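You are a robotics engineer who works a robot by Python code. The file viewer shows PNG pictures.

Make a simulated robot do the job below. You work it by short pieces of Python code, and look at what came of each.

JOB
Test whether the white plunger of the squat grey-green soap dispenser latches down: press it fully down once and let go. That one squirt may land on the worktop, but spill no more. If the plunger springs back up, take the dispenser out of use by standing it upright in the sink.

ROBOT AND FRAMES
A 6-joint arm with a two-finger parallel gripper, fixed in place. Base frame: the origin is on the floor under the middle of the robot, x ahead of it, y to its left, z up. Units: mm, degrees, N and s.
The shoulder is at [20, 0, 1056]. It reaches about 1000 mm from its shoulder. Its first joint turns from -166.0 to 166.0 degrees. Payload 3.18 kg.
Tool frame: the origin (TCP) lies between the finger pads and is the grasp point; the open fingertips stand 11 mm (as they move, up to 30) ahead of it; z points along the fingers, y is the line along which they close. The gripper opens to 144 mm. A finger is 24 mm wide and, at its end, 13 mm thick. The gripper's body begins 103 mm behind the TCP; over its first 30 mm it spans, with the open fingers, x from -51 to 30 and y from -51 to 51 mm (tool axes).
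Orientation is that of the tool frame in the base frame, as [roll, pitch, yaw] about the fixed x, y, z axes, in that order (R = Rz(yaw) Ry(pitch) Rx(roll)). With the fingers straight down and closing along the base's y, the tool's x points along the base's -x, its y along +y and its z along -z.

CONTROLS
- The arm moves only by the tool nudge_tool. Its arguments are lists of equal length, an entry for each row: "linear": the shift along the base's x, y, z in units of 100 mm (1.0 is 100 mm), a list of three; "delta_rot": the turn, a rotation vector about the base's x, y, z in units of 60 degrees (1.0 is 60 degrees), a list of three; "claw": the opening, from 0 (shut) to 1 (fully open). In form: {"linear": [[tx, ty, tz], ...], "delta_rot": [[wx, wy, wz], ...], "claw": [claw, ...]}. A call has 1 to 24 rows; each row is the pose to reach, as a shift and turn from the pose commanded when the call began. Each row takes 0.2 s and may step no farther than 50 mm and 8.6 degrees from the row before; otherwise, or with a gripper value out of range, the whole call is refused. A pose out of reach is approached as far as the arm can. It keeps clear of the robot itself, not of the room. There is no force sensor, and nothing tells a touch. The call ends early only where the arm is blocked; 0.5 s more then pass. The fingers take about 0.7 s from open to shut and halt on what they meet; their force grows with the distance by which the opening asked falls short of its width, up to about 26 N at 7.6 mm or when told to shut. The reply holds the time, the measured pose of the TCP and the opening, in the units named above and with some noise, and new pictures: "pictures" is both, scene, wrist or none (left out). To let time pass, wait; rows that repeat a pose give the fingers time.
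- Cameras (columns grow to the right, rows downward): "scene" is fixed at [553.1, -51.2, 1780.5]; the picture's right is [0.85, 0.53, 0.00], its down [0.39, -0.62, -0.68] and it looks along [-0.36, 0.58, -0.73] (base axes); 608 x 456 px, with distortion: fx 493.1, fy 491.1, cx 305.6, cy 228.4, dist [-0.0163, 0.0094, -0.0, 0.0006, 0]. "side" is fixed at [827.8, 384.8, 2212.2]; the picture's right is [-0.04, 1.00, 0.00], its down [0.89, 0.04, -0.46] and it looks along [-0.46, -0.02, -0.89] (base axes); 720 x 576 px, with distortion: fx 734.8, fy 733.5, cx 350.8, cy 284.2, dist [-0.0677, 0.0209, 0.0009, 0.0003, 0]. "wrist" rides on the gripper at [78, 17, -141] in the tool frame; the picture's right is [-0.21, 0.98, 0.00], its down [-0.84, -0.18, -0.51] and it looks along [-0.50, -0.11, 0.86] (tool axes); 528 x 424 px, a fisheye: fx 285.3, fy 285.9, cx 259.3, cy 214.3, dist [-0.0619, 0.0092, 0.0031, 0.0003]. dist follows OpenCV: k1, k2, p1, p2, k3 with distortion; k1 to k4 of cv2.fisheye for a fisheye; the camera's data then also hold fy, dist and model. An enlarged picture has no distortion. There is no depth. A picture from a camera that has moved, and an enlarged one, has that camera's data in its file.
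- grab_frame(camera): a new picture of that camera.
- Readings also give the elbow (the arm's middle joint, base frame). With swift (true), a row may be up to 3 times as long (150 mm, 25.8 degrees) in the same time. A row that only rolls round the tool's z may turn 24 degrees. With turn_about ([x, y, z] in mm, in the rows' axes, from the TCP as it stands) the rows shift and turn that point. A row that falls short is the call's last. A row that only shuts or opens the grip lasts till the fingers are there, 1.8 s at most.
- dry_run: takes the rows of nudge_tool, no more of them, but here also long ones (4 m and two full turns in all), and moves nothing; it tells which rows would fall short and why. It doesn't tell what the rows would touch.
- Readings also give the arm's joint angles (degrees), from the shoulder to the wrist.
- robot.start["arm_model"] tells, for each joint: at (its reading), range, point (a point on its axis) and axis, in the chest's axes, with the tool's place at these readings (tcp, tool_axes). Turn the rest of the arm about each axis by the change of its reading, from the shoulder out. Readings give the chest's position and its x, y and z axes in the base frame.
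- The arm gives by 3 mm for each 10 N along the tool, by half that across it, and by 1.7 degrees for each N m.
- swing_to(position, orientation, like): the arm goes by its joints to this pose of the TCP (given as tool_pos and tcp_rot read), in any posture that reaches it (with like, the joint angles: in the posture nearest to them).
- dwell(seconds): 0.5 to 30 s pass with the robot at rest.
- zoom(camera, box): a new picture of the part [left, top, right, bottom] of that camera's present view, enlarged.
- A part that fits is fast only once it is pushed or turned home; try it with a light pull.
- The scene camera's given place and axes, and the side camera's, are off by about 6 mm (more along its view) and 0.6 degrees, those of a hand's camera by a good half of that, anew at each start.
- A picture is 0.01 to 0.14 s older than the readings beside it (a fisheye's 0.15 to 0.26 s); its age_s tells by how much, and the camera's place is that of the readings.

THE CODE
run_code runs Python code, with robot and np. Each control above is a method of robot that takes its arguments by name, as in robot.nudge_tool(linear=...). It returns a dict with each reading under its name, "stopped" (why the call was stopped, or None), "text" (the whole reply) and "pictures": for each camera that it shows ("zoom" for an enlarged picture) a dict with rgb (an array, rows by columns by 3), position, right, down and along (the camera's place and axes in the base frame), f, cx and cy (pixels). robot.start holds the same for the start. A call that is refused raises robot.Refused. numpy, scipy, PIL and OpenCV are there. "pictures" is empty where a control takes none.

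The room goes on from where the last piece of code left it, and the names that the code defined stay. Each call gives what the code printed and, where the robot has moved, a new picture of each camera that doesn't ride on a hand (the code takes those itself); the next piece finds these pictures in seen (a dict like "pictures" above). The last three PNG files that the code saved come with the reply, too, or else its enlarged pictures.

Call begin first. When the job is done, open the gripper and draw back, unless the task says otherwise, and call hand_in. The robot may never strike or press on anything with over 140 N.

Request:
begin()

```text
The code runs in /workdir/runs/start0.
clock: 0.0
tool_pos: [435.3, 54.9, 956.8]
tcp_rot: [-179.9, 0.0, -179.9]
finger_gap: 143.7
joint angles: [-7.5, 16.1, 0.0, 116.8, 0.0, 47.1, 7.5]
elbow: [168.5, 19.8, 1423.8]
chest position: [-0.2, -0.2, 1057.1]
chest axes: [[1.0, 0.0, 0.0], [0.0, 1.0, 0.0], [0.0, 0.0, 1.0]]
at 0 s; pictures: scene, side
```

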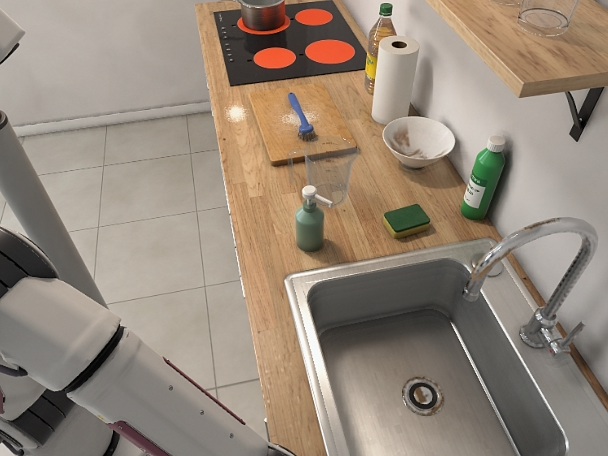

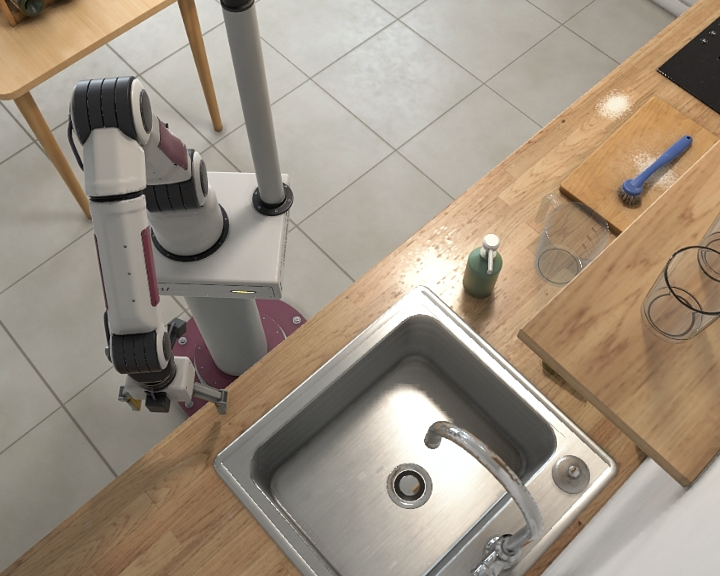

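```python
import json
s=robot.start
print({k:v for k,v in s.items() if k not in('pictures',)})
for k,p in s['pictures'].items(): print(k,{a:b for a,b in p.items() if a!='rgb'})
from PIL import Image
z1=robot.zoom(camera='scene',box=[260,160,380,270]); Image.fromarray(z1['pictures']['zoom']['rgb']).save('z1.png')
z2=robot.zoom(camera='side',box=[430,215,540,315]); Image.fromarray(z2['pictures']['zoom']['rgb']).save('z2.png')
w=robot.grab_frame(camera='wrist'); Image.fromarray(w['pictures']['wrist']['rgb']).save('w.png')
for z in (z1,z2): print({a:b for a,b in z['pictures']['zoom'].items() if a!='rgb'}, z['pictures']['zoom']['rgb'].shape)
print({a:b for a,b in w['pictures']['wrist'].items() if a!='rgb'})
```

```text
{'stopped': None, 'text': 'clock: 0.0\ntool_pos: [435.3, 54.9, 956.8]\ntcp_rot: [-179.9, 0.0, -179.9]\nfinger_gap: 143.7\njoint angles: [-7.5, 16.1, 0.0, 116.8, 0.0, 47.1, 7.5]\nelbow: [168.5, 19.8, 1423.8]\nchest position: [-0.2, -0.2, 1057.1]\nchest axes: [[1.0, 0.0, 0.0], [0.0, 1.0, 0.0], [0.0, 0.0, 1.0]]', 'clock': 0.0, 'tool_pos': [435.3, 54.9, 956.8], 'tcp_rot': [-179.9, 0.0, -179.9], 'finger_gap': 143.7, 'joint angles': [-7.5, 16.1, 0.0, 116.8, 0.0, 47.1, 7.5], 'elbow': [168.5, 19.8, 1423.8], 'chest position': [-0.2, -0.2, 1057.1], 'chest axes': [[1.0, 0.0, 0.0], [0.0, 1.0, 0.0], [0.0, 0.0, 1.0]], 'arm_model': {'at': [-7.51, 16.14, 0.0, 116.76, 0.0, 47.11, 7.51], 'range': [[-164.0, 164.0], [-84.0, 118.0], [0.0, 0.0], [2.0, 147.0], [-164.0, 164.0], [-115.0, 55.0], [-172.0, 172.0]], 'point': [[20.0, 0.0, -168.4], [20.0, 0.0, 0.0], [52.5, 4.3, 113.4], [164.9, 19.1, 367.3], [268.9, 32.8, 322.1], [435.1, 54.7, 166.3], [435.1, 54.7, 96.3]], 'axis': [[0.0, 0.0, -1.0], [-0.1307, 0.9914, 0.0], [0.0, 0.0, 0.0], [-0.1307, 0.9914, 0.0], [0.7263, 0.0958, -0.6807], [-0.1307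, 0.9914, 0.0], [-0.0001, 0.0, -1.0]], 'slides': [False, False, False, False, False, False, False], 'tcp': [435.1, 54.7, -99.7], 'tool_axes': [[-1.0, -0.0001, 0.0001], [-0.0001, 1.0, 0.0], [-0.0001, 0.0, -1.0]]}}
scene {'position': array([ 553.1,  -51.2, 1780.5]), 'right': array([0.8482, 0.5297, 0.    ]), 'down': array([ 0.3859, -0.618 , -0.6849]), 'along': array([-0.3628,  0.5809, -0.7286]), 'f': 493.1, 'cx': 305.6, 'cy': 228.4, 'fy': 491.1, 'dist': array([-0.0163,  0.0094, -0.    ,  0.0006,  0.    ]), 'model': 'radial', 'age_s': 0.121}
wrist {'position': array([ 355.4,   71.1, 1096.9]), 'right': array([2.099e-01, 9.777e-01, 8.000e-04]), 'down': array([ 0.8424, -0.1813,  0.5074]), 'along': array([ 0.4962, -0.1059, -0.8617]), 'f': 285.3, 'cx': 259.3, 'cy': 214.3, 'fy': 285.9, 'dist': array([-0.0619,  0.0092,  0.0031,  0.0003]), 'model': 'fisheye', 'age_s': 0.232}
side {'position': array([ 827.8,  384.8, 2212.2]), 'right': array([-0.0445,  0.999 ,  0.    ]), 'down': array([ 0.8882,  0.0396, -0.4577]), 'along': array([-0.4573, -0.0204, -0.8891]), 'f': 734.8, 'cx': 350.8, 'cy': 284.2, 'fy': 733.5, 'dist': array([-0.0677,  0.0209,  0.0009,  0.0003,  0.    ]), 'model': 'radial', 'age_s': 0.111}
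{'position': array([ 553.1,  -51.2, 1780.5]), 'right': array([0.8482, 0.5297, 0.    ]), 'down': array([ 0.3859, -0.618 , -0.6849]), 'along': array([-0.3628,  0.5809, -0.7286]), 'f': 2027.5, 'cx': 244.5, 'cy': 282.5, 'age_s': 0.121} (454, 608, 3)
{'position': array([ 827.8,  384.8, 2212.2]), 'right': array([-0.0445,  0.999 ,  0.    ]), 'down': array([ 0.8882,  0.0396, -0.4577]), 'along': array([-0.4573, -0.0204, -0.8891]), 'f': 4224.3, 'cx': -414.7, 'cy': 400.6, 'age_s': 0.111} (579, 720, 3)
{'position': array([ 355.4,   71.1, 1096.9]), 'right': array([2.099e-01, 9.777e-01, 8.000e-04]), 'down': array([ 0.8424, -0.1813,  0.5074]), 'along': array([ 0.4962, -0.1059, -0.8617]), 'f': 285.3, 'cx': 259.3, 'cy': 214.3, 'fy': 285.9, 'dist': array([-0.0619,  0.0092,  0.0031,  0.0003]), 'model': 'fisheye', 'age_s': 0.232}
at 0 s; pictures: z1.png, z2.png, w.png
```

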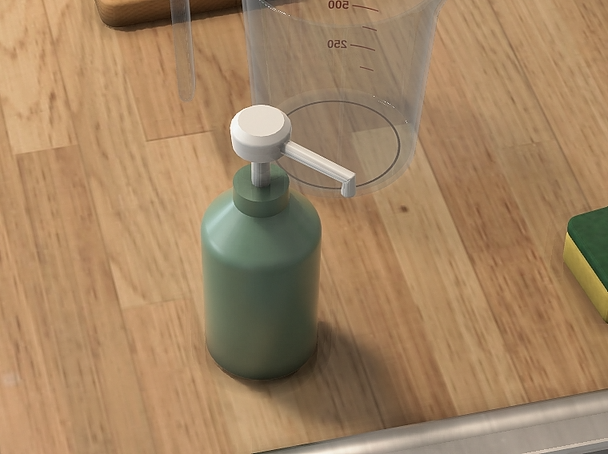

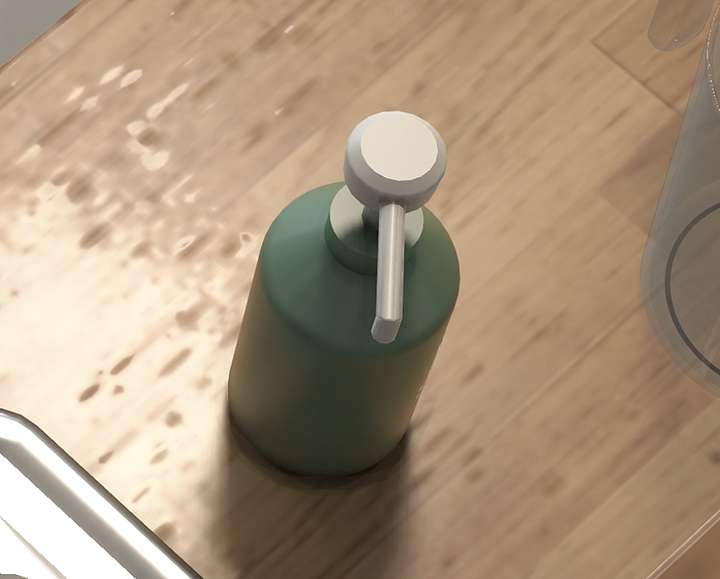

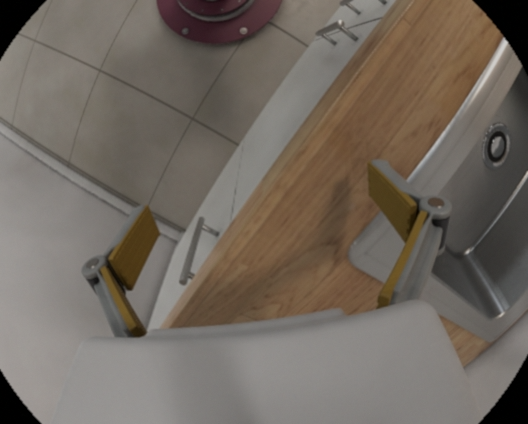

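```python
import cv2
from scipy.spatial.transform import Rotation as Rot
def ray(p,u,v):
    if 'dist' in p and p.get('model')=='fisheye':
        K=np.array([[p['f'],0,p['cx']],[0,p['fy'],p['cy']],[0,0,1.]])
        x,y=cv2.fisheye.undistortPoints(np.array([[[u,v]]],float),K,np.array(p['dist'],float))[0,0]
    elif 'dist' in p:
        K=np.array([[p['f'],0,p['cx']],[0,p['fy'],p['cy']],[0,0,1.]])
        x,y=cv2.undistortPoints(np.array([[[u,v]]],float),K,np.array(p['dist'],float))[0,0]
    else:
        x=(u-p['cx'])/p['f']; y=(v-p['cy'])/p.get('fy',p['f'])
    d=x*np.array(p['right'])+y*np.array(p['down'])+np.array(p['along'])
    return np.array(p['position'],float), d/np.linalg.norm(d)
def proj(p,X):
    d=np.array(X,float)-p['position']
    c=np.array([d@p['right'],d@p['down'],d@p['along']])
    if 'dist' in p:
        K=np.array([[p['f'],0,p['cx']],[0,p['fy'],p['cy']],[0,0,1.]])
        if p.get('model')=='fisheye':
            return cv2.fisheye.projectPoints(c.reshape(1,1,3),np.zeros(3),np.zeros(3),K,np.array(p['dist'],float))[0][0,0]
        return cv2.projectPoints(c.reshape(1,1,3),np.zeros(3),np.zeros(3),K,np.array(p['dist'],float))[0][0,0]
    return np.array([p['cx']+p['f']*c[0]/c[2],p['cy']+p.get('fy',p['f'])*c[1]/c[2]])
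def tri(*rays):
    A=np.zeros((3,3));b=np.zeros(3)
    for o,d in rays:
        M=np.eye(3)-np.outer(d,d);A+=M;b+=M@o
    X=np.linalg.solve(A,b)
    return X.round(1),[round(float(np.linalg.norm(np.cross(X-o,d))),1) for o,d in rays]
def onz(r,z):
    o,d=r; return (o+d*(z-o[2])/d[2]).round(1)
Z1=z1['pictures']['zoom'];Z2=z2['pictures']['zoom']
SC=s['pictures']['scene'];SD=s['pictures']['side']
print('head top',tri(ray(Z1,261,121),ray(Z2,399,146)))
print('nozzle tip',tri(ray(Z1,349,193),ray(Z2,384,336)))
print('nozzle elbow',tri(ray(Z1,349,177),ray(Z2,390,315)))
print('drain',tri(ray(SC,423,395),ray(SD,409,485)))
print('sink corner',tri(ray(SC,286,277),ray(SD,422,286)))
print('sink corner2',tri(ray(SC,492,238),ray(SD,617,465)))
print('tap tip',tri(ray(SC,470,297),ray(SD,432,443)))
print('tap base',tri(ray(SC,535,335),ray(SD,497,552)))
```

```text
head top (array([ 149.9,  606.8, 1082.8]), [2.6, 2.6])
nozzle tip (array([ 205.3,  603.3, 1062.4]), [2.0, 2.0])
nozzle elbow (array([ 204.5,  603.2, 1073.7]), [2.4, 2.4])
drain (array([518.5, 484.5, 747.7]), [3.4, 3.4])
sink corner (array([157.3, 496.6, 907.3]), [2.7, 2.7])
sink corner2 (array([509.1, 839.3, 924.6]), [5.1, 5.1])
tap tip (array([ 530.3,  494.2, 1112.1]), [2.2, 2.2])
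tap base (array([663.1, 619.1, 934.2]), [3.1, 3.1])
at 0 s; pictures: none, as the robot has not moved
```

```python
print('shelf corner',tri(ray(SC,521,85),ray(SD,520,331)))
def zoom(cam,box,name):
    z=robot.zoom(camera=cam,box=box)['pictures']['zoom']; Image.fromarray(z['rgb']).save(name); return z
A=zoom('scene',[270,200,608,456],'a.png')
B=zoom('side',[200,260,630,576],'b.png')
C=zoom('side',[440,160,640,320],'c.png')
```

```text
shelf corner (array([ 489.2,  560.3, 1455.6]), [0.2, 0.2])
at 0 s; pictures: a.png, b.png, c.png
```

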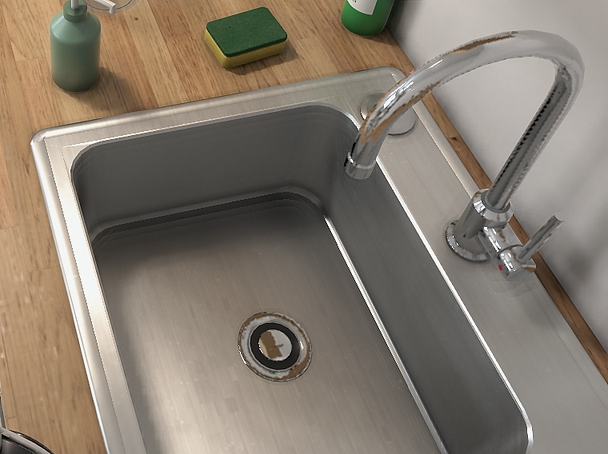

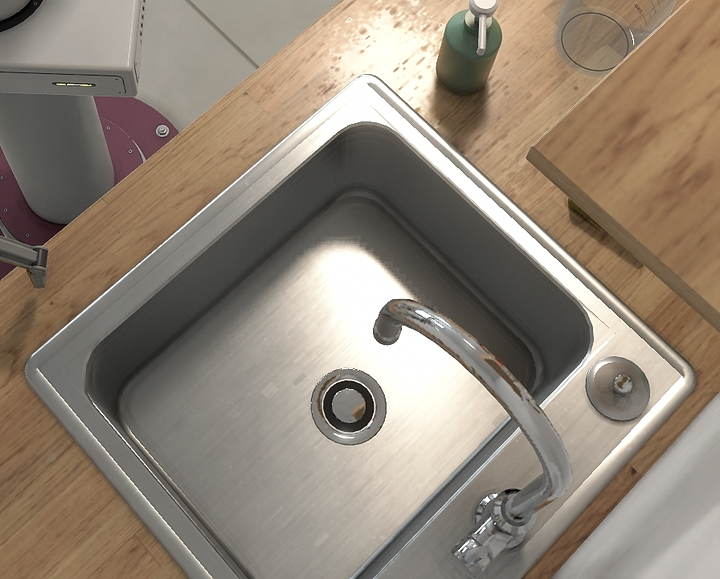

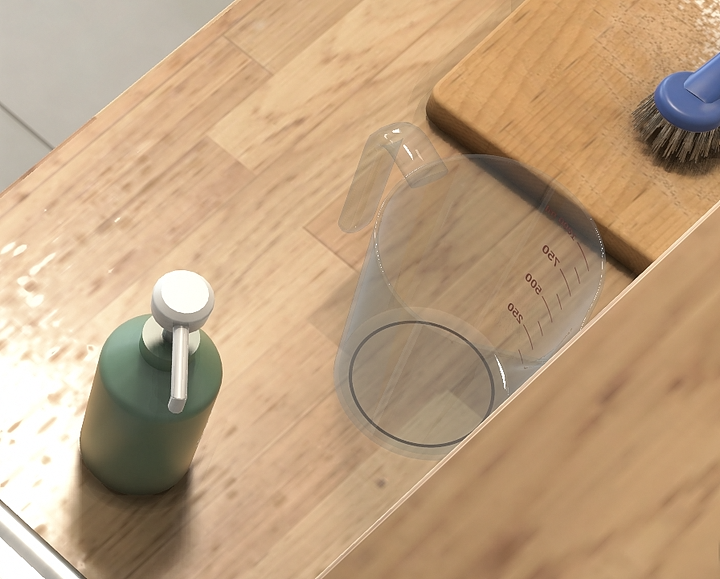

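```python
for n,uv in dict(o1=(367,73),o2=(25,372),o3=(697,378),i1=(358,122),i2=(85,380),i3=(594,340),e1=(200,235),e2=(470,215),e3=(470,490),e4=(140,487)).items(): print(n,onz(ray(B,*uv),910))
for n,uv in dict(f1=(356,200),f2=(128,400),f3=(530,380),dr=(348,405)).items(): print(n,onz(ray(B,*uv),750))
print('drain',tri(ray(A,274,346),ray(B,348,405)))
print('jug base',tri(ray(Z1,335,145),ray(C,421,383)))
print('jug rim',onz(ray(C,490,260),1050),onz(ray(C,380,240),1050),onz(ray(C,350,220),960))
print('shelf',onz(ray(SD,720,165),1456),onz(ray(SD,688,480),1456))
print('pole',onz(ray(SD,272,200),780))
print(robot.dry_run(linear=[[0,0,2.5],[-2.0,3.0,2.8],[-2.85,5.0,2.8]],delta_rot=[[0,0,0]]*3,claw=[1]*3)['text'])
```

```text
o1 [153.4 494.5 910. ]
o2 [530.8 128.3 910. ]
o3 [505.1 847.8 910. ]
i1 [219.2 484.  910. ]
i2 [536.4 193.5 910. ]
i3 [468.8 741.1 910. ]
e1 [368.1 306.  910. ]
e2 [330.5 612.1 910. ]
e3 [630.8 600.7 910. ]
e4 [642.9 261.8 910. ]
f1 [255.3 494.  750. ]
f2 [522.  223.8 750. ]
f3 [476.8 704.  750. ]
dr [516.2 485.8 750. ]
drain (array([518. , 485. , 743.1]), [3.5, 3.5])
jug base (array([103.8, 771.1, 914.7]), [3.3, 3.3])
jug rim [ 100.8  773.6 1050. ] [  91.   717.2 1050. ] [ 21.4 727.  960. ]
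shelf [ 244.5  834.8 1456. ] [ 650.9  725.6 1456. ]
pole [-122.   158.3  780. ]
would fall short: row 1, 2, 3 (row 1: joint 5 at its end (1 is at the shoulder); short by 199.0 mm and 0.0 degrees; no clear posture reaches the last pose from here; it does with the tool turned by [21.0, 21.0, 0.0] degrees about the base axes)
at 0 s; pictures: scene, side
```

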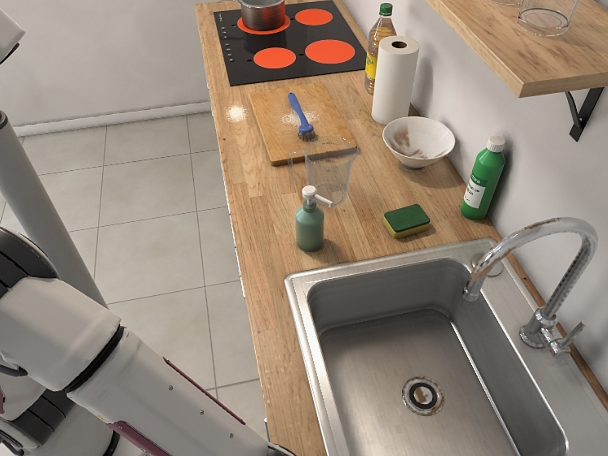

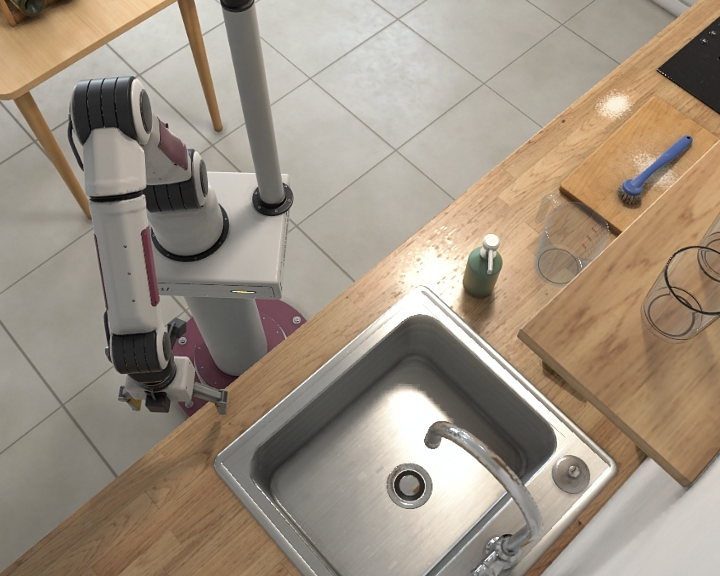

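```python
from scipy.optimize import least_squares
M=s['arm_model']; CH=np.array([0,0,1056.5])
def fk(q,pts=False):
    R=np.eye(3);t=np.zeros(3);P=[]
    for i in range(7):
        a=np.array(M['axis'][i]);p=np.array(M['point'][i])
        P.append(R@p+t+CH)
        if np.linalg.norm(a)<.5: continue
        r=Rot.from_rotvec(a/np.linalg.norm(a)*np.radians(q[i]-M['at'][i])).as_matrix()
        t=t+R@(p-r@p);R=R@r
    T=R@np.array(M['tcp'])+t+CH; RR=R@np.array(M['tool_axes']).T
    return (T,RR,P) if pts else (T,RR)
def ik(T,R,q0):
    idx=[0,1,3,4,5,6]
    def f(x):
        q=np.zeros(7);q[idx]=x;t,r=fk(q)
        return np.r_[t-T,200*Rot.from_matrix(r@R.T).as_rotvec()]
    r=least_squares(f,np.array(q0,float)[idx]);q=np.zeros(7);q[idx]=r.x
    return q.round(1),round(float(np.linalg.norm(r.fun)),2)
def Rt(az,tilt):
    # fingers point down and outward (azimuth az), tilt from vertical; camera on the lower/robot side
    return Rot.from_euler('z',az,degrees=True).as_matrix()@Rot.from_euler('y',-tilt,degrees=True).as_matrix()@np.diag([-1.,1,-1])
q0=s['joint angles']
for name,T in dict(press=(150,600,1105),above=(150,600,1160),grasp=(150,607,990),lift=(150,607,1040),oversink=(390,500,1040),sink=(390,500,835)).items():
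    for tilt in (20,30,40,50,60):
        az=np.degrees(np.arctan2(T[1],T[0]-20))
        print(name,tilt,ik(np.array(T),Rt(az,tilt),[-az,30,0,90,0,40,0]))
# shape of dispenser
ax=np.array([150,607.])
def hgt(p,u,v):
    o,d=ray(p,u,v);t=((ax-o[:2])@d[:2])/(d[:2]@d[:2]);X=o+t*d;return X.round(1),round(float(np.linalg.norm(X[:2]-ax)),1)
for n,uv in dict(headtop=(261,121),headL=(231,133),headR=(291,133),collarL=(234,180),collarR=(289,180),collarbotL=(234,198),shL=(202,235),shR=(322,235),botL=(207,340),botR=(317,340)).items(): print(n,hgt(Z1,*uv))
```

```text
press 20 (array([-77.8,  22.8,   0. ,  82. ,  -0. ,  55.1,   0. ]), 0.0)
press 30 (array([-77.8,  17.3,   0. ,  93.9,  -0. ,  38.9,   0. ]), 0.0)
press 40 (array([-77.8,  13.2,   0. , 104.4,  -0. ,  22.4,   0. ]), 0.0)
press 50 (array([-77.8,  10.8,   0. , 113.8,  -0. ,   5.4,   0. ]), 0.0)
press 60 (array([-77.8,  10.5,   0. , 121.9,   0. , -12.4,  -0. ]), 0.0)
above 20 (array([-77.8,  22.2,   0. ,  73.6,  -0. ,  64.1,   0. ]), 0.0)
above 30 (array([-77.8,  15.8,   0. ,  86.5,  -0. ,  47.7,   0. ]), 0.0)
above 40 (array([-77.8,  10.9,   0. ,  97.8,  -0. ,  31.3,   0. ]), 0.0)
above 50 (array([-77.8,   7.6,   0. , 107.9,  -0. ,  14.5,   0. ]), 0.0)
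above 60 (array([-7.780e+01,  6.200e+00,  0.000e+00,  1.167e+02,  1.000e-01,
       -2.900e+00, -1.000e-01]), 0.0)
grasp 20 (array([-77.9,  28.8,   0. ,  92.7,  -0. ,  38.5,   0. ]), 0.0)
grasp 30 (array([-77.9,  24.7,   0. , 103.4,  -0. ,  21.9,   0. ]), 0.0)
grasp 40 (array([-77.9,  22.4,   0. , 112.8,  -0. ,   4.8,   0. ]), 0.0)
grasp 50 (array([-77.9,  22.1,   0. , 120.8,   0. , -13. ,  -0. ]), 0.0)
grasp 60 (array([-77.9,  24.1,   0. , 127.3,   0. , -31.4,   0. ]), 0.0)
lift 20 (array([-77.9,  26.1,   0. ,  88.2,  -0. ,  45.8,   0. ]), 0.0)
lift 30 (array([-77.9,  21.3,   0. ,  99.3,  -0. ,  29.3,   0. ]), 0.0)
lift 40 (array([-77.9,  18.2,   0. , 109.3,  -0. ,  12.5,   0. ]), 0.0)
lift 50 (array([-77.9,  17. ,   0. , 117.9,   0. ,  -4.9,  -0. ]), 0.0)
lift 60 (array([-77.9,  18. ,   0. , 125.1,   0. , -23.1,  -0. ]), 0.0)
oversink 20 (array([-53.5,  26.2,   0. ,  87.9,  -0. ,  45.9,   0. ]), 0.0)
oversink 30 (array([-53.5,  21.5,   0. ,  99.1,  -0. ,  29.4,   0. ]), 0.0)
oversink 40 (array([-53.5,  18.4,   0. , 109. ,  -0. ,  12.6,   0. ]), 0.0)
oversink 50 (array([-53.5,  17.2,   0. , 117.7,   0. ,  -4.8,  -0. ]), 0.0)
oversink 60 (array([-53.5,  18.1,   0. , 124.9,   0. , -23. ,  -0. ]), 0.0)
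sink 20 (array([-53.5,  41.9,   0. ,  99.5,  -0. ,  18.6,   0. ]), 0.0)
sink 30 (array([-5.350e+01,  4.000e+01,  0.000e+00,  1.089e+02, -1.000e-01,
        1.200e+00,  1.000e-01]), 0.0)
sink 40 (array([-53.5,  40.1,   0. , 116.6,   0. , -16.7,  -0. ]), 0.0)
sink 50 (array([-53.5,  42.5,   0. , 122.5,   0. , -34.9,   0. ]), 0.0)
sink 60 (array([-53.5,  46.9,   0. , 126.2,   0. , -53.1,   0. ]), 0.0)
headtop (array([ 151.4,  607.9, 1080.3]), 1.7)
headL (array([ 138.4,  599.6, 1072. ]), 13.7)
headR (array([ 164.9,  615.7, 1072.4]), 17.2)
collarL (array([ 139.6,  600.4, 1038.5]), 12.3)
collarR (array([ 164.4,  615.4, 1038.9]), 16.7)
collarbotL (array([ 139.6,  600.4, 1025.2]), 12.4)
shL (array([125.2, 590.5, 998. ]), 29.8)
shR (array([180.8, 624. , 999. ]), 35.2)
botL (array([126.5, 591.4, 912.2]), 28.2)
botR (array([180.4, 623.8, 913.4]), 34.7)
at 0 s; pictures: none, as the robot has not moved
```

```python
cmdT=np.array([435.1,54.7,956.8]);cmdR=np.diag([-1.,1,-1]);cmdC=1.0
def rows_to(way,step=30,rstep=6):
    L=[];W=[];Cl=[];T0=cmdT.copy();R0=cmdR.copy();c0=cmdC
    for T,R,c in way:
        T=np.array(T,float);rv=Rot.from_matrix(R@R0.T).as_rotvec()
        n=int(max(1,np.ceil(np.linalg.norm(T-T0)/step),np.ceil(np.degrees(np.linalg.norm(rv))/rstep)))
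        for i in range(1,n+1):
            t=T0+(T-T0)*i/n;r=Rot.from_rotvec(rv*i/n).as_matrix()@R0
            L.append(((t-cmdT)/100).tolist());W.append((np.degrees(Rot.from_matrix(r@cmdR.T).as_rotvec())/60).tolist());Cl.append(float(c))
        T0,R0=T,R
    return dict(linear=L,delta_rot=W,claw=Cl)
def show(r): print({k:r[k] for k in('stopped','clock','tool_pos','tcp_rot','finger_gap','joint angles')})
def go(T=None,R=None,c=None,step=30,rstep=6,dry=False,way=None):
    global cmdT,cmdR,cmdC,last
    if way is None: way=[(cmdT if T is None else T,cmdR if R is None else R,cmdC if c is None else c)]
    rows=rows_to(way,step,rstep)
    if dry: print(len(rows['claw']),robot.dry_run(**rows)['text']);return
    r=robot.nudge_tool(**rows);last=r
    cmdT=np.array(way[-1][0],float);cmdR=way[-1][1];cmdC=way[-1][2]
    show(r)
    if r['stopped']: print(r['text'])
    return r
def pol(r,az,z): return np.array([20+r*np.cos(np.radians(az)),r*np.sin(np.radians(az)),z])
def wrist(name='w.png',k=2):
    p=robot.grab_frame(camera='wrist')['pictures']['wrist'];im=Image.fromarray(p['rgb']);im.resize((im.width*k,im.height*k),Image.LANCZOS).save(name);return p
w1=[(pol(430,7.5,1020),Rt(7.5,12),1),(pol(480,7.5,1150),Rt(7.5,32),1)]
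go(way=w1,dry=True)
go(way=w1)
w2=[(pol(480,a,1150),Rt(a,32),1) for a in (20,32,44,56,68,78)]
go(way=w2,dry=True,step=40)
```

```text
8 every row is in reach
{'stopped': None, 'clock': 2.3, 'tool_pos': [495.4, 61.6, 1151.0], 'tcp_rot': [-179.9, 31.9, -172.4], 'finger_gap': 144.3, 'joint angles': [-7.5, -4.3, 0.0, 113.5, -0.1, 39.0, 0.0]}
18 every row is in reach
at 2 s; pictures: scene, side
```

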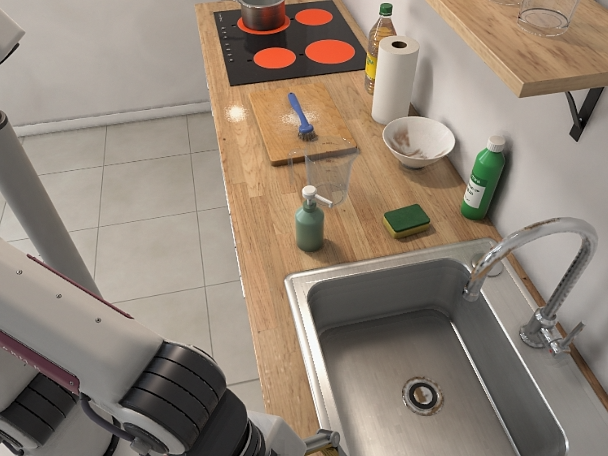

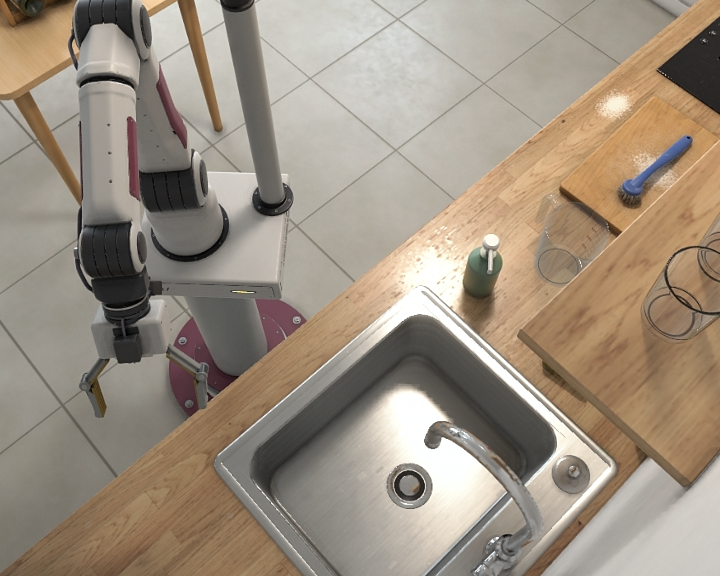

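```python
go(way=w2[:4],step=40)
robot.dwell(seconds=0.5)
Wa=wrist('wa.png')
go(way=w2[4:],step=40)
robot.dwell(seconds=0.5)
Wb=wrist('wb.png')
for p in (Wa,Wb): print(p['position'],proj(p,[150,607,1082])*2)
```

```text
{'stopped': None, 'clock': 5.4, 'tool_pos': [287.8, 397.0, 1149.6], 'tcp_rot': [-179.8, 32.1, -124.2], 'finger_gap': 143.8, 'joint angles': [-56.2, -4.4, 0.0, 114.0, -0.8, 38.4, 1.0]}
{'stopped': None, 'clock': 7.6, 'tool_pos': [119.6, 469.3, 1148.7], 'tcp_rot': [-179.9, 31.9, -102.1], 'finger_gap': 143.8, 'joint angles': [-78.1, -4.3, 0.0, 113.7, -0.2, 38.6, 0.3]}
[ 194.1  288.1 1226.2] [928.75017194 327.65239235]
[  73.6  335.2 1228.4] [547.08272377 430.31097417]
at 8 s; pictures: scene, side, wa.png, wb.png
```

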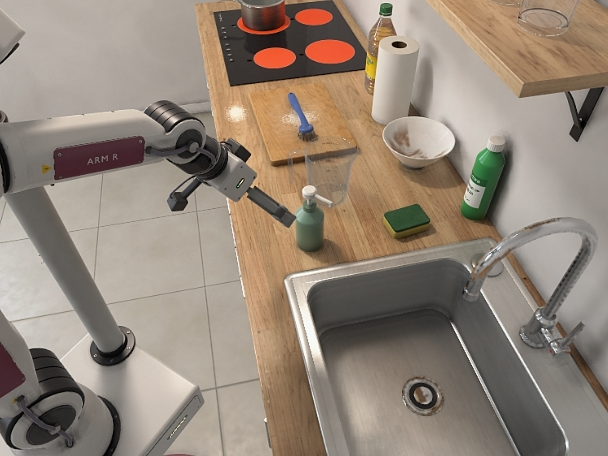

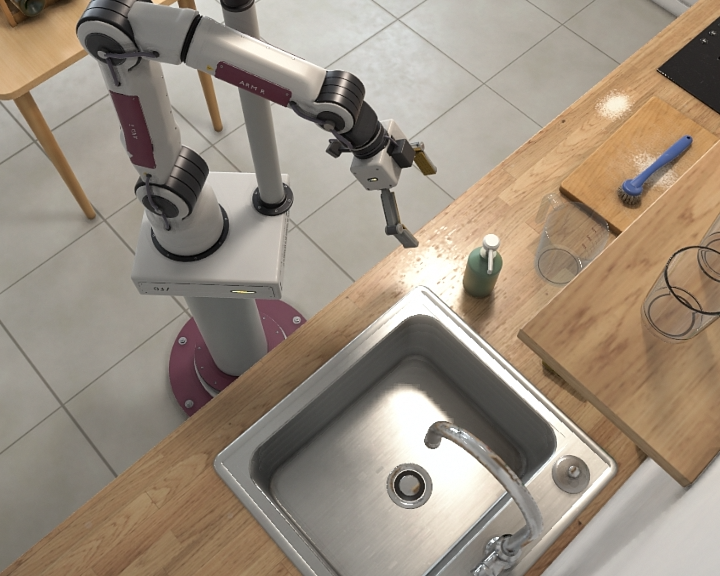

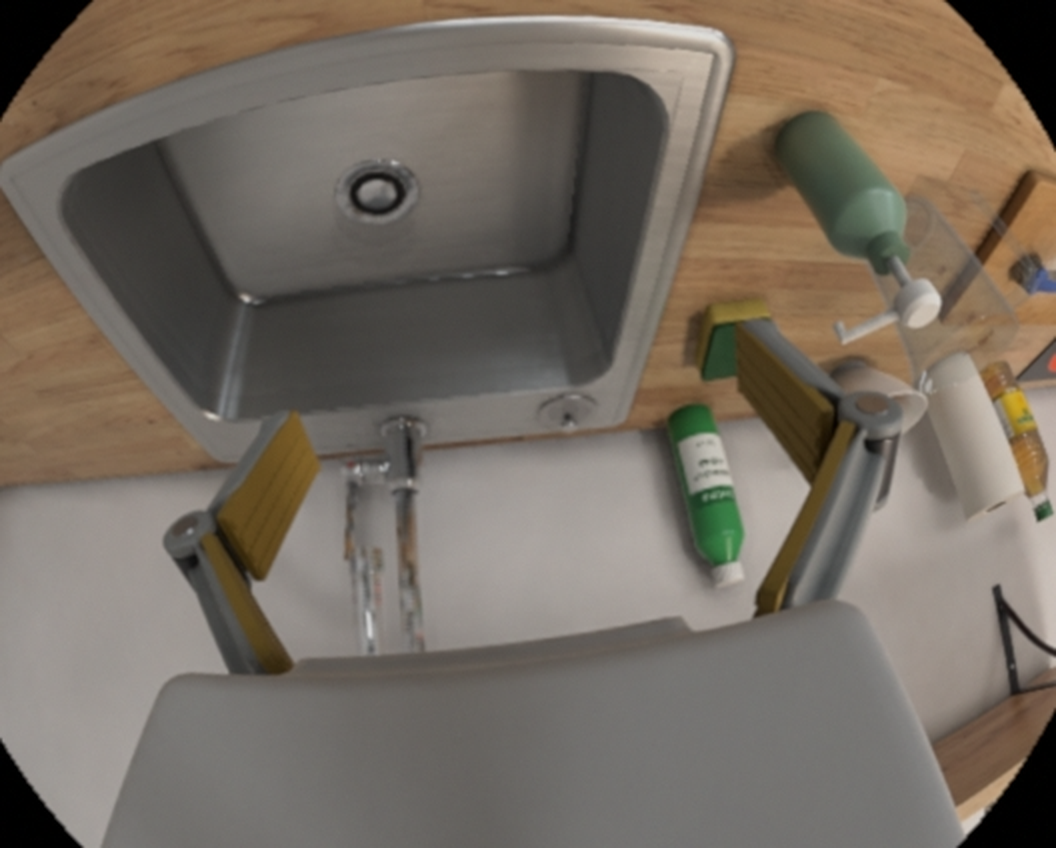

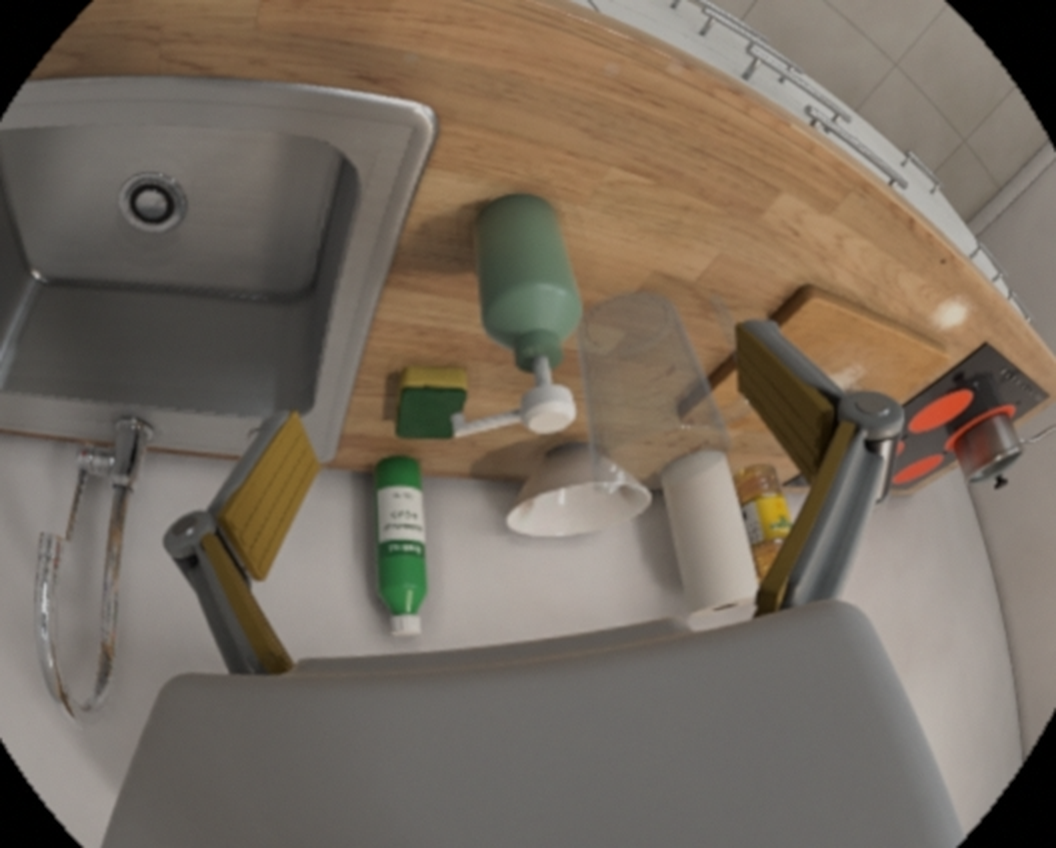

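```python
def wz(X,half,name):
    p=robot.grab_frame(camera='wrist')['pictures']['wrist'];u,v=proj(p,X)
    return zoom('wrist',[int(max(0,u-half)),int(max(0,v-half)),int(min(528,u+half)),int(min(424,v+half))],name)
H=np.array([150,607,1078.])
V=[]
for i,(r_,a_,az,z_,t_) in enumerate([(560,78,78,1150,32),(560,70,100,1150,32),(560,86,56,1150,32)]):
    go(pol(r_,a_,z_),Rt(az,t_),dry=True)
    go(pol(r_,a_,z_),Rt(az,t_));robot.dwell(seconds=0.6)
    V.append(wz(H-[0,0,15],55,f'v{i}.png'));print(V[-1]['rgb'].shape,proj(V[-1],[150,607,1082]))
```

```text
3 every row is in reach
{'stopped': None, 'clock': 9.4, 'tool_pos': [136.4, 547.1, 1150.1], 'tcp_rot': [179.9, 31.7, -102.3], 'finger_gap': 143.8, 'joint angles': [-77.9, 7.2, 0.0, 100.6, 0.3, 40.5, -0.1]}
(528, 528, 3) [278.1567273  358.39012579]
4 every row is in reach
{'stopped': None, 'clock': 11.5, 'tool_pos': [210.7, 525.8, 1151.1], 'tcp_rot': [179.9, 32.1, -80.0], 'finger_gap': 143.8, 'joint angles': [-60.9, 10.6, 0.0, 96.1, 25.8, 50.4, -51.6]}
(528, 528, 3) [261.10656443 358.03820463]
8 would fall short: row 8 (row 8: the arm would meet the robot's body; short by 14.0 mm and 4.0 degrees; no clear posture reaches the last pose from here; it does with the tool turned by [-4.0, 13.0, 6.0] degrees about the base axes)
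{'stopped': None, 'clock': 14.1, 'tool_pos': [71.7, 556.4, 1149.6], 'tcp_rot': [-179.8, 32.0, -119.9], 'finger_gap': 143.8, 'joint angles': [-92.4, 9.5, 0.0, 97.6, -22.7, 47.6, 44.1]}
(528, 528, 3) [282.61154539 352.5122519 ]
at 15 s; pictures: scene, side, v0.png, v1.png, v2.png
```

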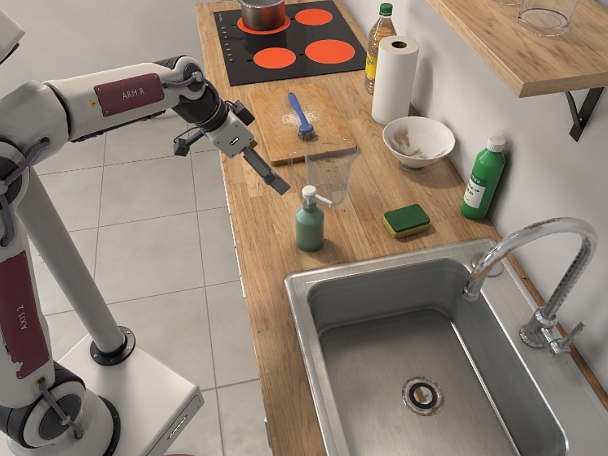

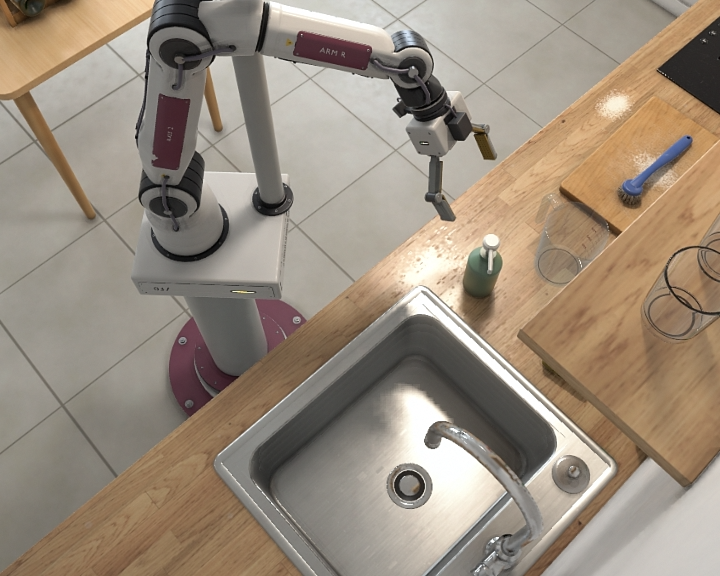

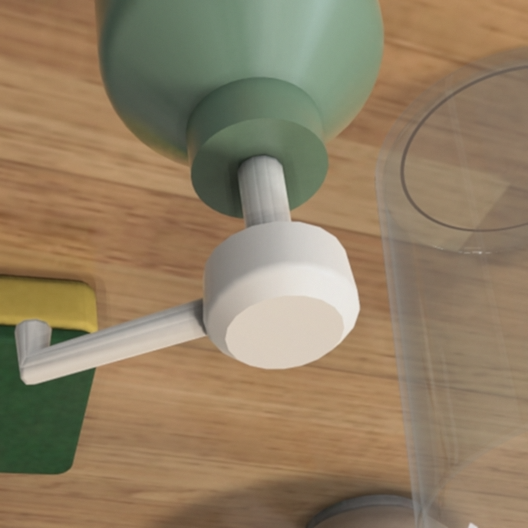

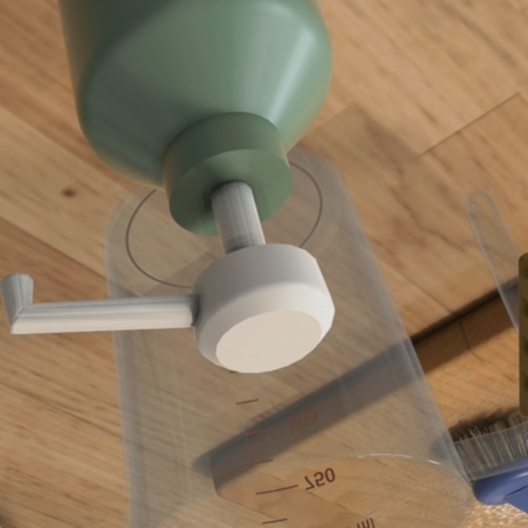

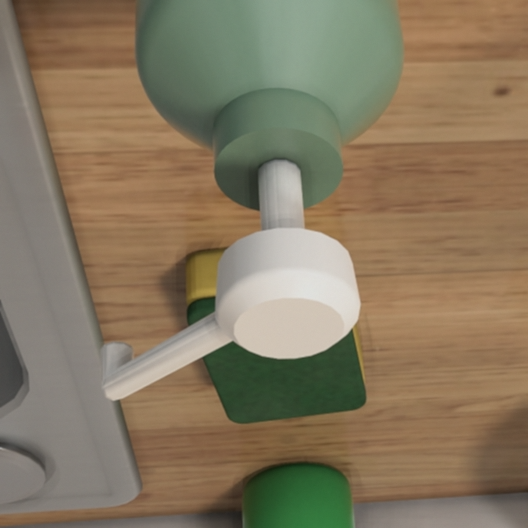

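```python
def sync(r):
    global cmdT,cmdR
    cmdT=np.array(r['tool_pos'],float);cmdR=Rot.from_euler('xyz',r['tcp_rot'],degrees=True).as_matrix()
r=robot.dwell(seconds=0.5);show(r);sync(r)
print('top',tri(ray(V[0],284.5,332),ray(V[1],269,341),ray(V[2],288.5,328)))
print('collar top',tri(ray(V[0],259.5,168),ray(V[1],230,192),ray(V[2],279,170)))
print('nozzle elbow',tri(ray(V[0],32,374),ray(V[1],18,324),ray(V[2],113,390)))
print('top w/ Wa,Wb',tri(ray(V[0],284.5,332),ray(V[1],269,341),ray(V[2],288.5,328),ray(Wa,925/2-.25,311/2-.25),ray(Wb,550/2-.25,417/2-.25)))
print('all',tri(ray(V[0],284.5,332),ray(V[1],269,341),ray(V[2],288.5,328),ray(Z1,261,121),ray(Z2,399,146)))
print('drain',tri(ray(Wa,377/2,192/2),ray(Wb,152/2,202/2)),tri(ray(Wa,377/2,192/2),ray(Wb,152/2,202/2),ray(A,274,346),ray(B,348,405)))
go(pol(560,78,1150),Rt(78,32))
go(c=0)
robot.dwell(seconds=0.6)
Wc=wrist('wc.png')
S1=zoom('scene',[240,140,360,260],'s1.png');S2=zoom('side',[420,170,540,300],'s2.png')
```

```text
{'stopped': None, 'clock': 15.2, 'tool_pos': [72.0, 556.2, 1149.9], 'tcp_rot': [-179.9, 31.9, -119.9], 'finger_gap': 143.8, 'joint angles': [-92.4, 9.4, 0.0, 97.6, -22.6, 47.6, 43.9]}
top (array([ 147.5,  606.5, 1077.4]), [0.5, 0.6, 0.2])
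collar top (array([ 147.7,  606.9, 1033.6]), [0.6, 0.8, 0.3])
nozzle elbow (array([ 202.1,  602. , 1069.7]), [0.3, 0.7, 0.4])
top w/ Wa,Wb (array([ 147.6,  607.3, 1074.9]), [1.2, 2.3, 1.6, 3.7, 1.0])
all (array([ 147.6,  607.8, 1077.6]), [1.5, 0.5, 1.2, 3.4, 3.2])
drain (array([526.7, 486.9, 725.1]), [1.0, 1.0]) (array([517.4, 484.5, 737.7]), [3.5, 1.0, 3.9, 4.3])
{'stopped': None, 'clock': 16.5, 'tool_pos': [136.6, 547.8, 1149.2], 'tcp_rot': [179.8, 32.2, -102.1], 'finger_gap': 143.8, 'joint angles': [-78.0, 7.0, 0.0, 100.9, 0.0, 40.0, 0.2]}
{'stopped': None, 'clock': 17.8, 'tool_pos': [136.8, 547.8, 1149.2], 'tcp_rot': [180.0, 32.2, -102.2], 'finger_gap': 0.1, 'joint angles': [-78.0, 7.0, 0.0, 100.9, 0.0, 39.9, 0.2]}
at 18 s; pictures: scene, side, wc.png, s1.png, s2.png
```

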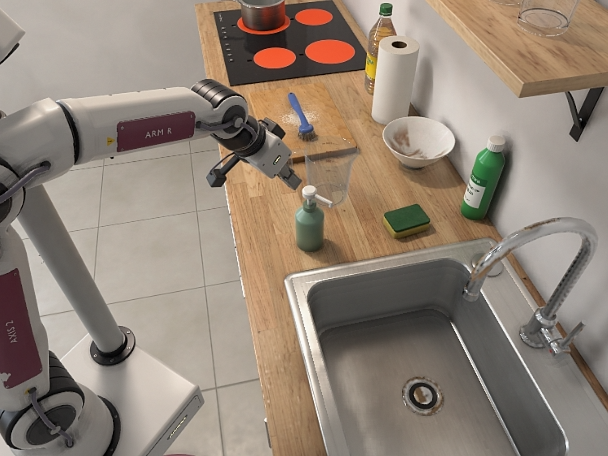

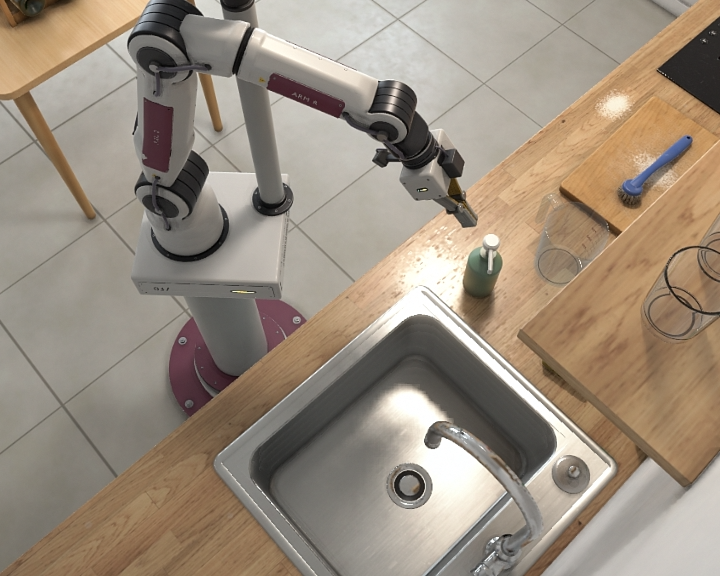

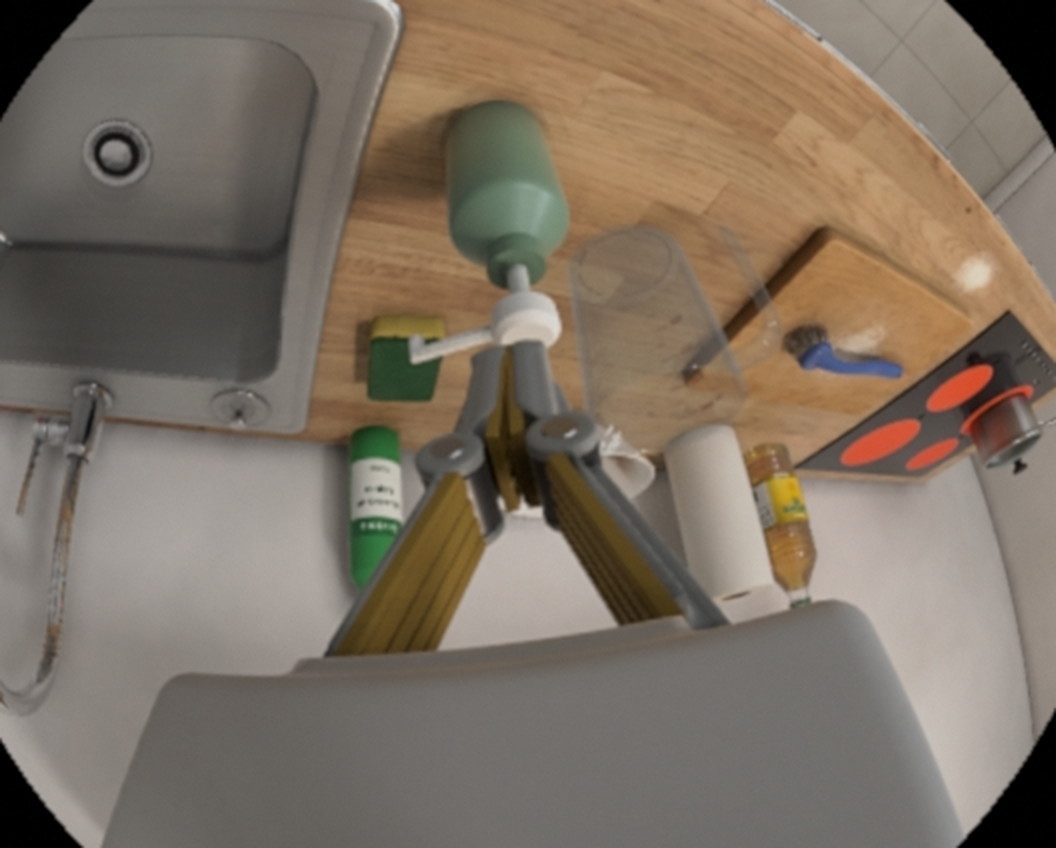

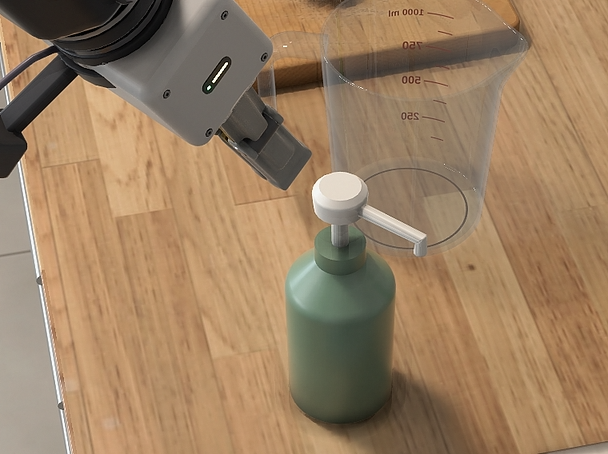

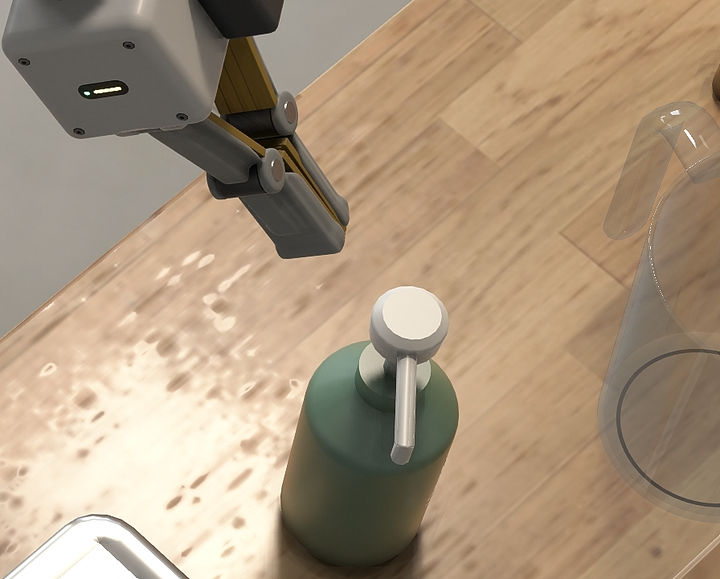

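```python
r=robot.dwell(seconds=0.5)
Tm=np.array(r['tool_pos']);Rm=Rot.from_euler('xyz',r['tcp_rot'],degrees=True).as_matrix()
o,d=ray(Wc,509/2-.25,346/2-.25);ot=Rm.T@(o-Tm);dt=Rm.T@d
for xx in (10,12,14): print(ot+dt*(xx-ot[0])/dt[0])
for n,(a,b) in dict(low=((285,190),(279,258)),up=((311,156),(342,252)),head=((340,186),(412,313))).items():
    X,e=tri(ray(S1,*a),ray(S2,*b));print(n,X,e,(Rm.T@(X-Tm)).round(1))
Wz=zoom('wrist',[215,125,305,215],'wz.png')
for zt in (25,28,30): print(zt,[proj(Wz,Tm+Rm@np.array([12,y,zt])).round() for y in (-13,0,13)])
```

```text
[10.         -0.70879504 28.47684686]
[12.         -0.18918887 23.39785293]
[14.          0.3304173  18.31885899]
low [ 153.   547.4 1127. ] [1.8, 1.8] [  9.3 -15.9  20.4]
up [ 153.9  570.9 1133.8] [2.2, 2.2] [-14.  -11.8  27. ]
head [ 149.9  606.9 1083.1] [2.3, 2.3] [-16.   -0.3  88.2]
25 [array([121., 307.]), array([233., 284.]), array([347., 261.])]
28 [array([123., 296.]), array([234., 274.]), array([346., 251.])]
30 [array([124., 290.]), array([234., 267.]), array([345., 245.])]
at 19 s; pictures: scene, side, wz.png
```

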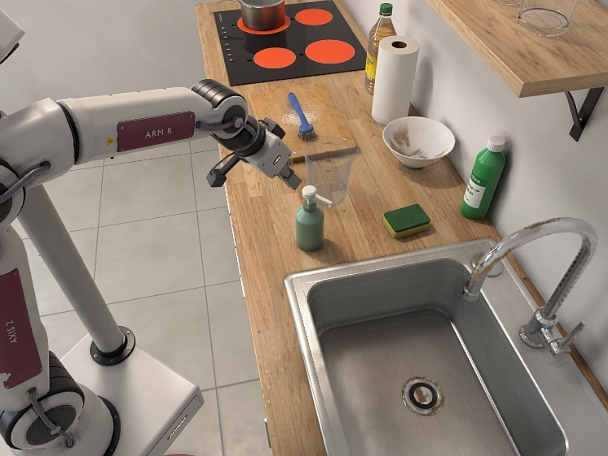

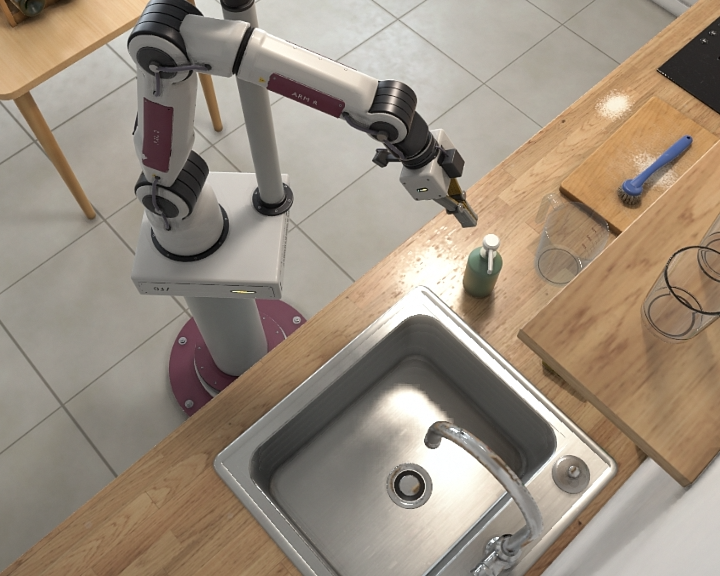

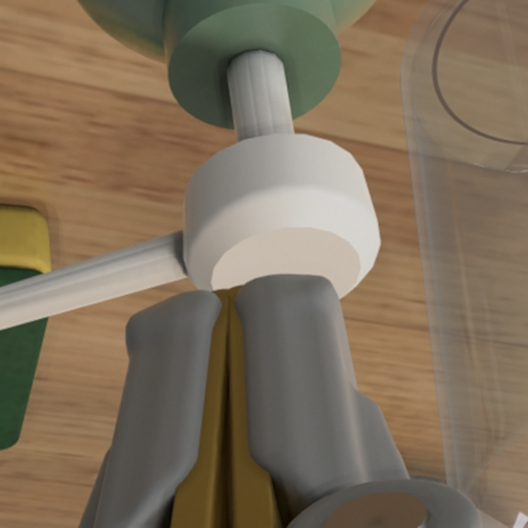

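```python
HT=np.array([147.5,606.8,1077.4]);Rp=Rt(78,25);cp=np.array([11,0,26.])
def Tp(dz): return HT+[0,0,dz]-Rp@cp
print(Tp(8),ik(Tp(20),Rp,[-78,20,0,90,0,40,0]))
wy=[(Tp(22),Rp,0),(Tp(8),Rp,0)]
go(way=wy,step=12,dry=True)
go(way=wy,step=12)
show(robot.dwell(seconds=0.6))
def look(tag=''):
    a=zoom('scene',[270,160,350,240],f's1{tag}.png');b=zoom('side',[445,205,535,295],f's2{tag}.png');c=zoom('wrist',[200,95,320,215],f'wz{tag}.png');return a,b,c
L0=look()
```

```text
[ 147.28820262  605.80357165 1113.61280334] (array([-78.2,  20.1,   0. ,  84.2,  -0.1,  50.7,   0.2]), 0.0)
8 every row is in reach
{'stopped': None, 'clock': 21.1, 'tool_pos': [147.1, 604.9, 1112.6], 'tcp_rot': [179.9, 25.1, -102.1], 'finger_gap': 0.1, 'joint angles': [-78.2, 20.1, 0.0, 86.3, -0.1, 48.4, 0.4]}
{'stopped': None, 'clock': 21.7, 'tool_pos': [147.1, 604.7, 1112.6], 'tcp_rot': [179.9, 25.1, -102.1], 'finger_gap': 0.1, 'joint angles': [-78.2, 20.0, 0.0, 86.3, -0.1, 48.4, 0.3]}
at 22 s; pictures: scene, side, s1.png, s2.png, wz.png
```

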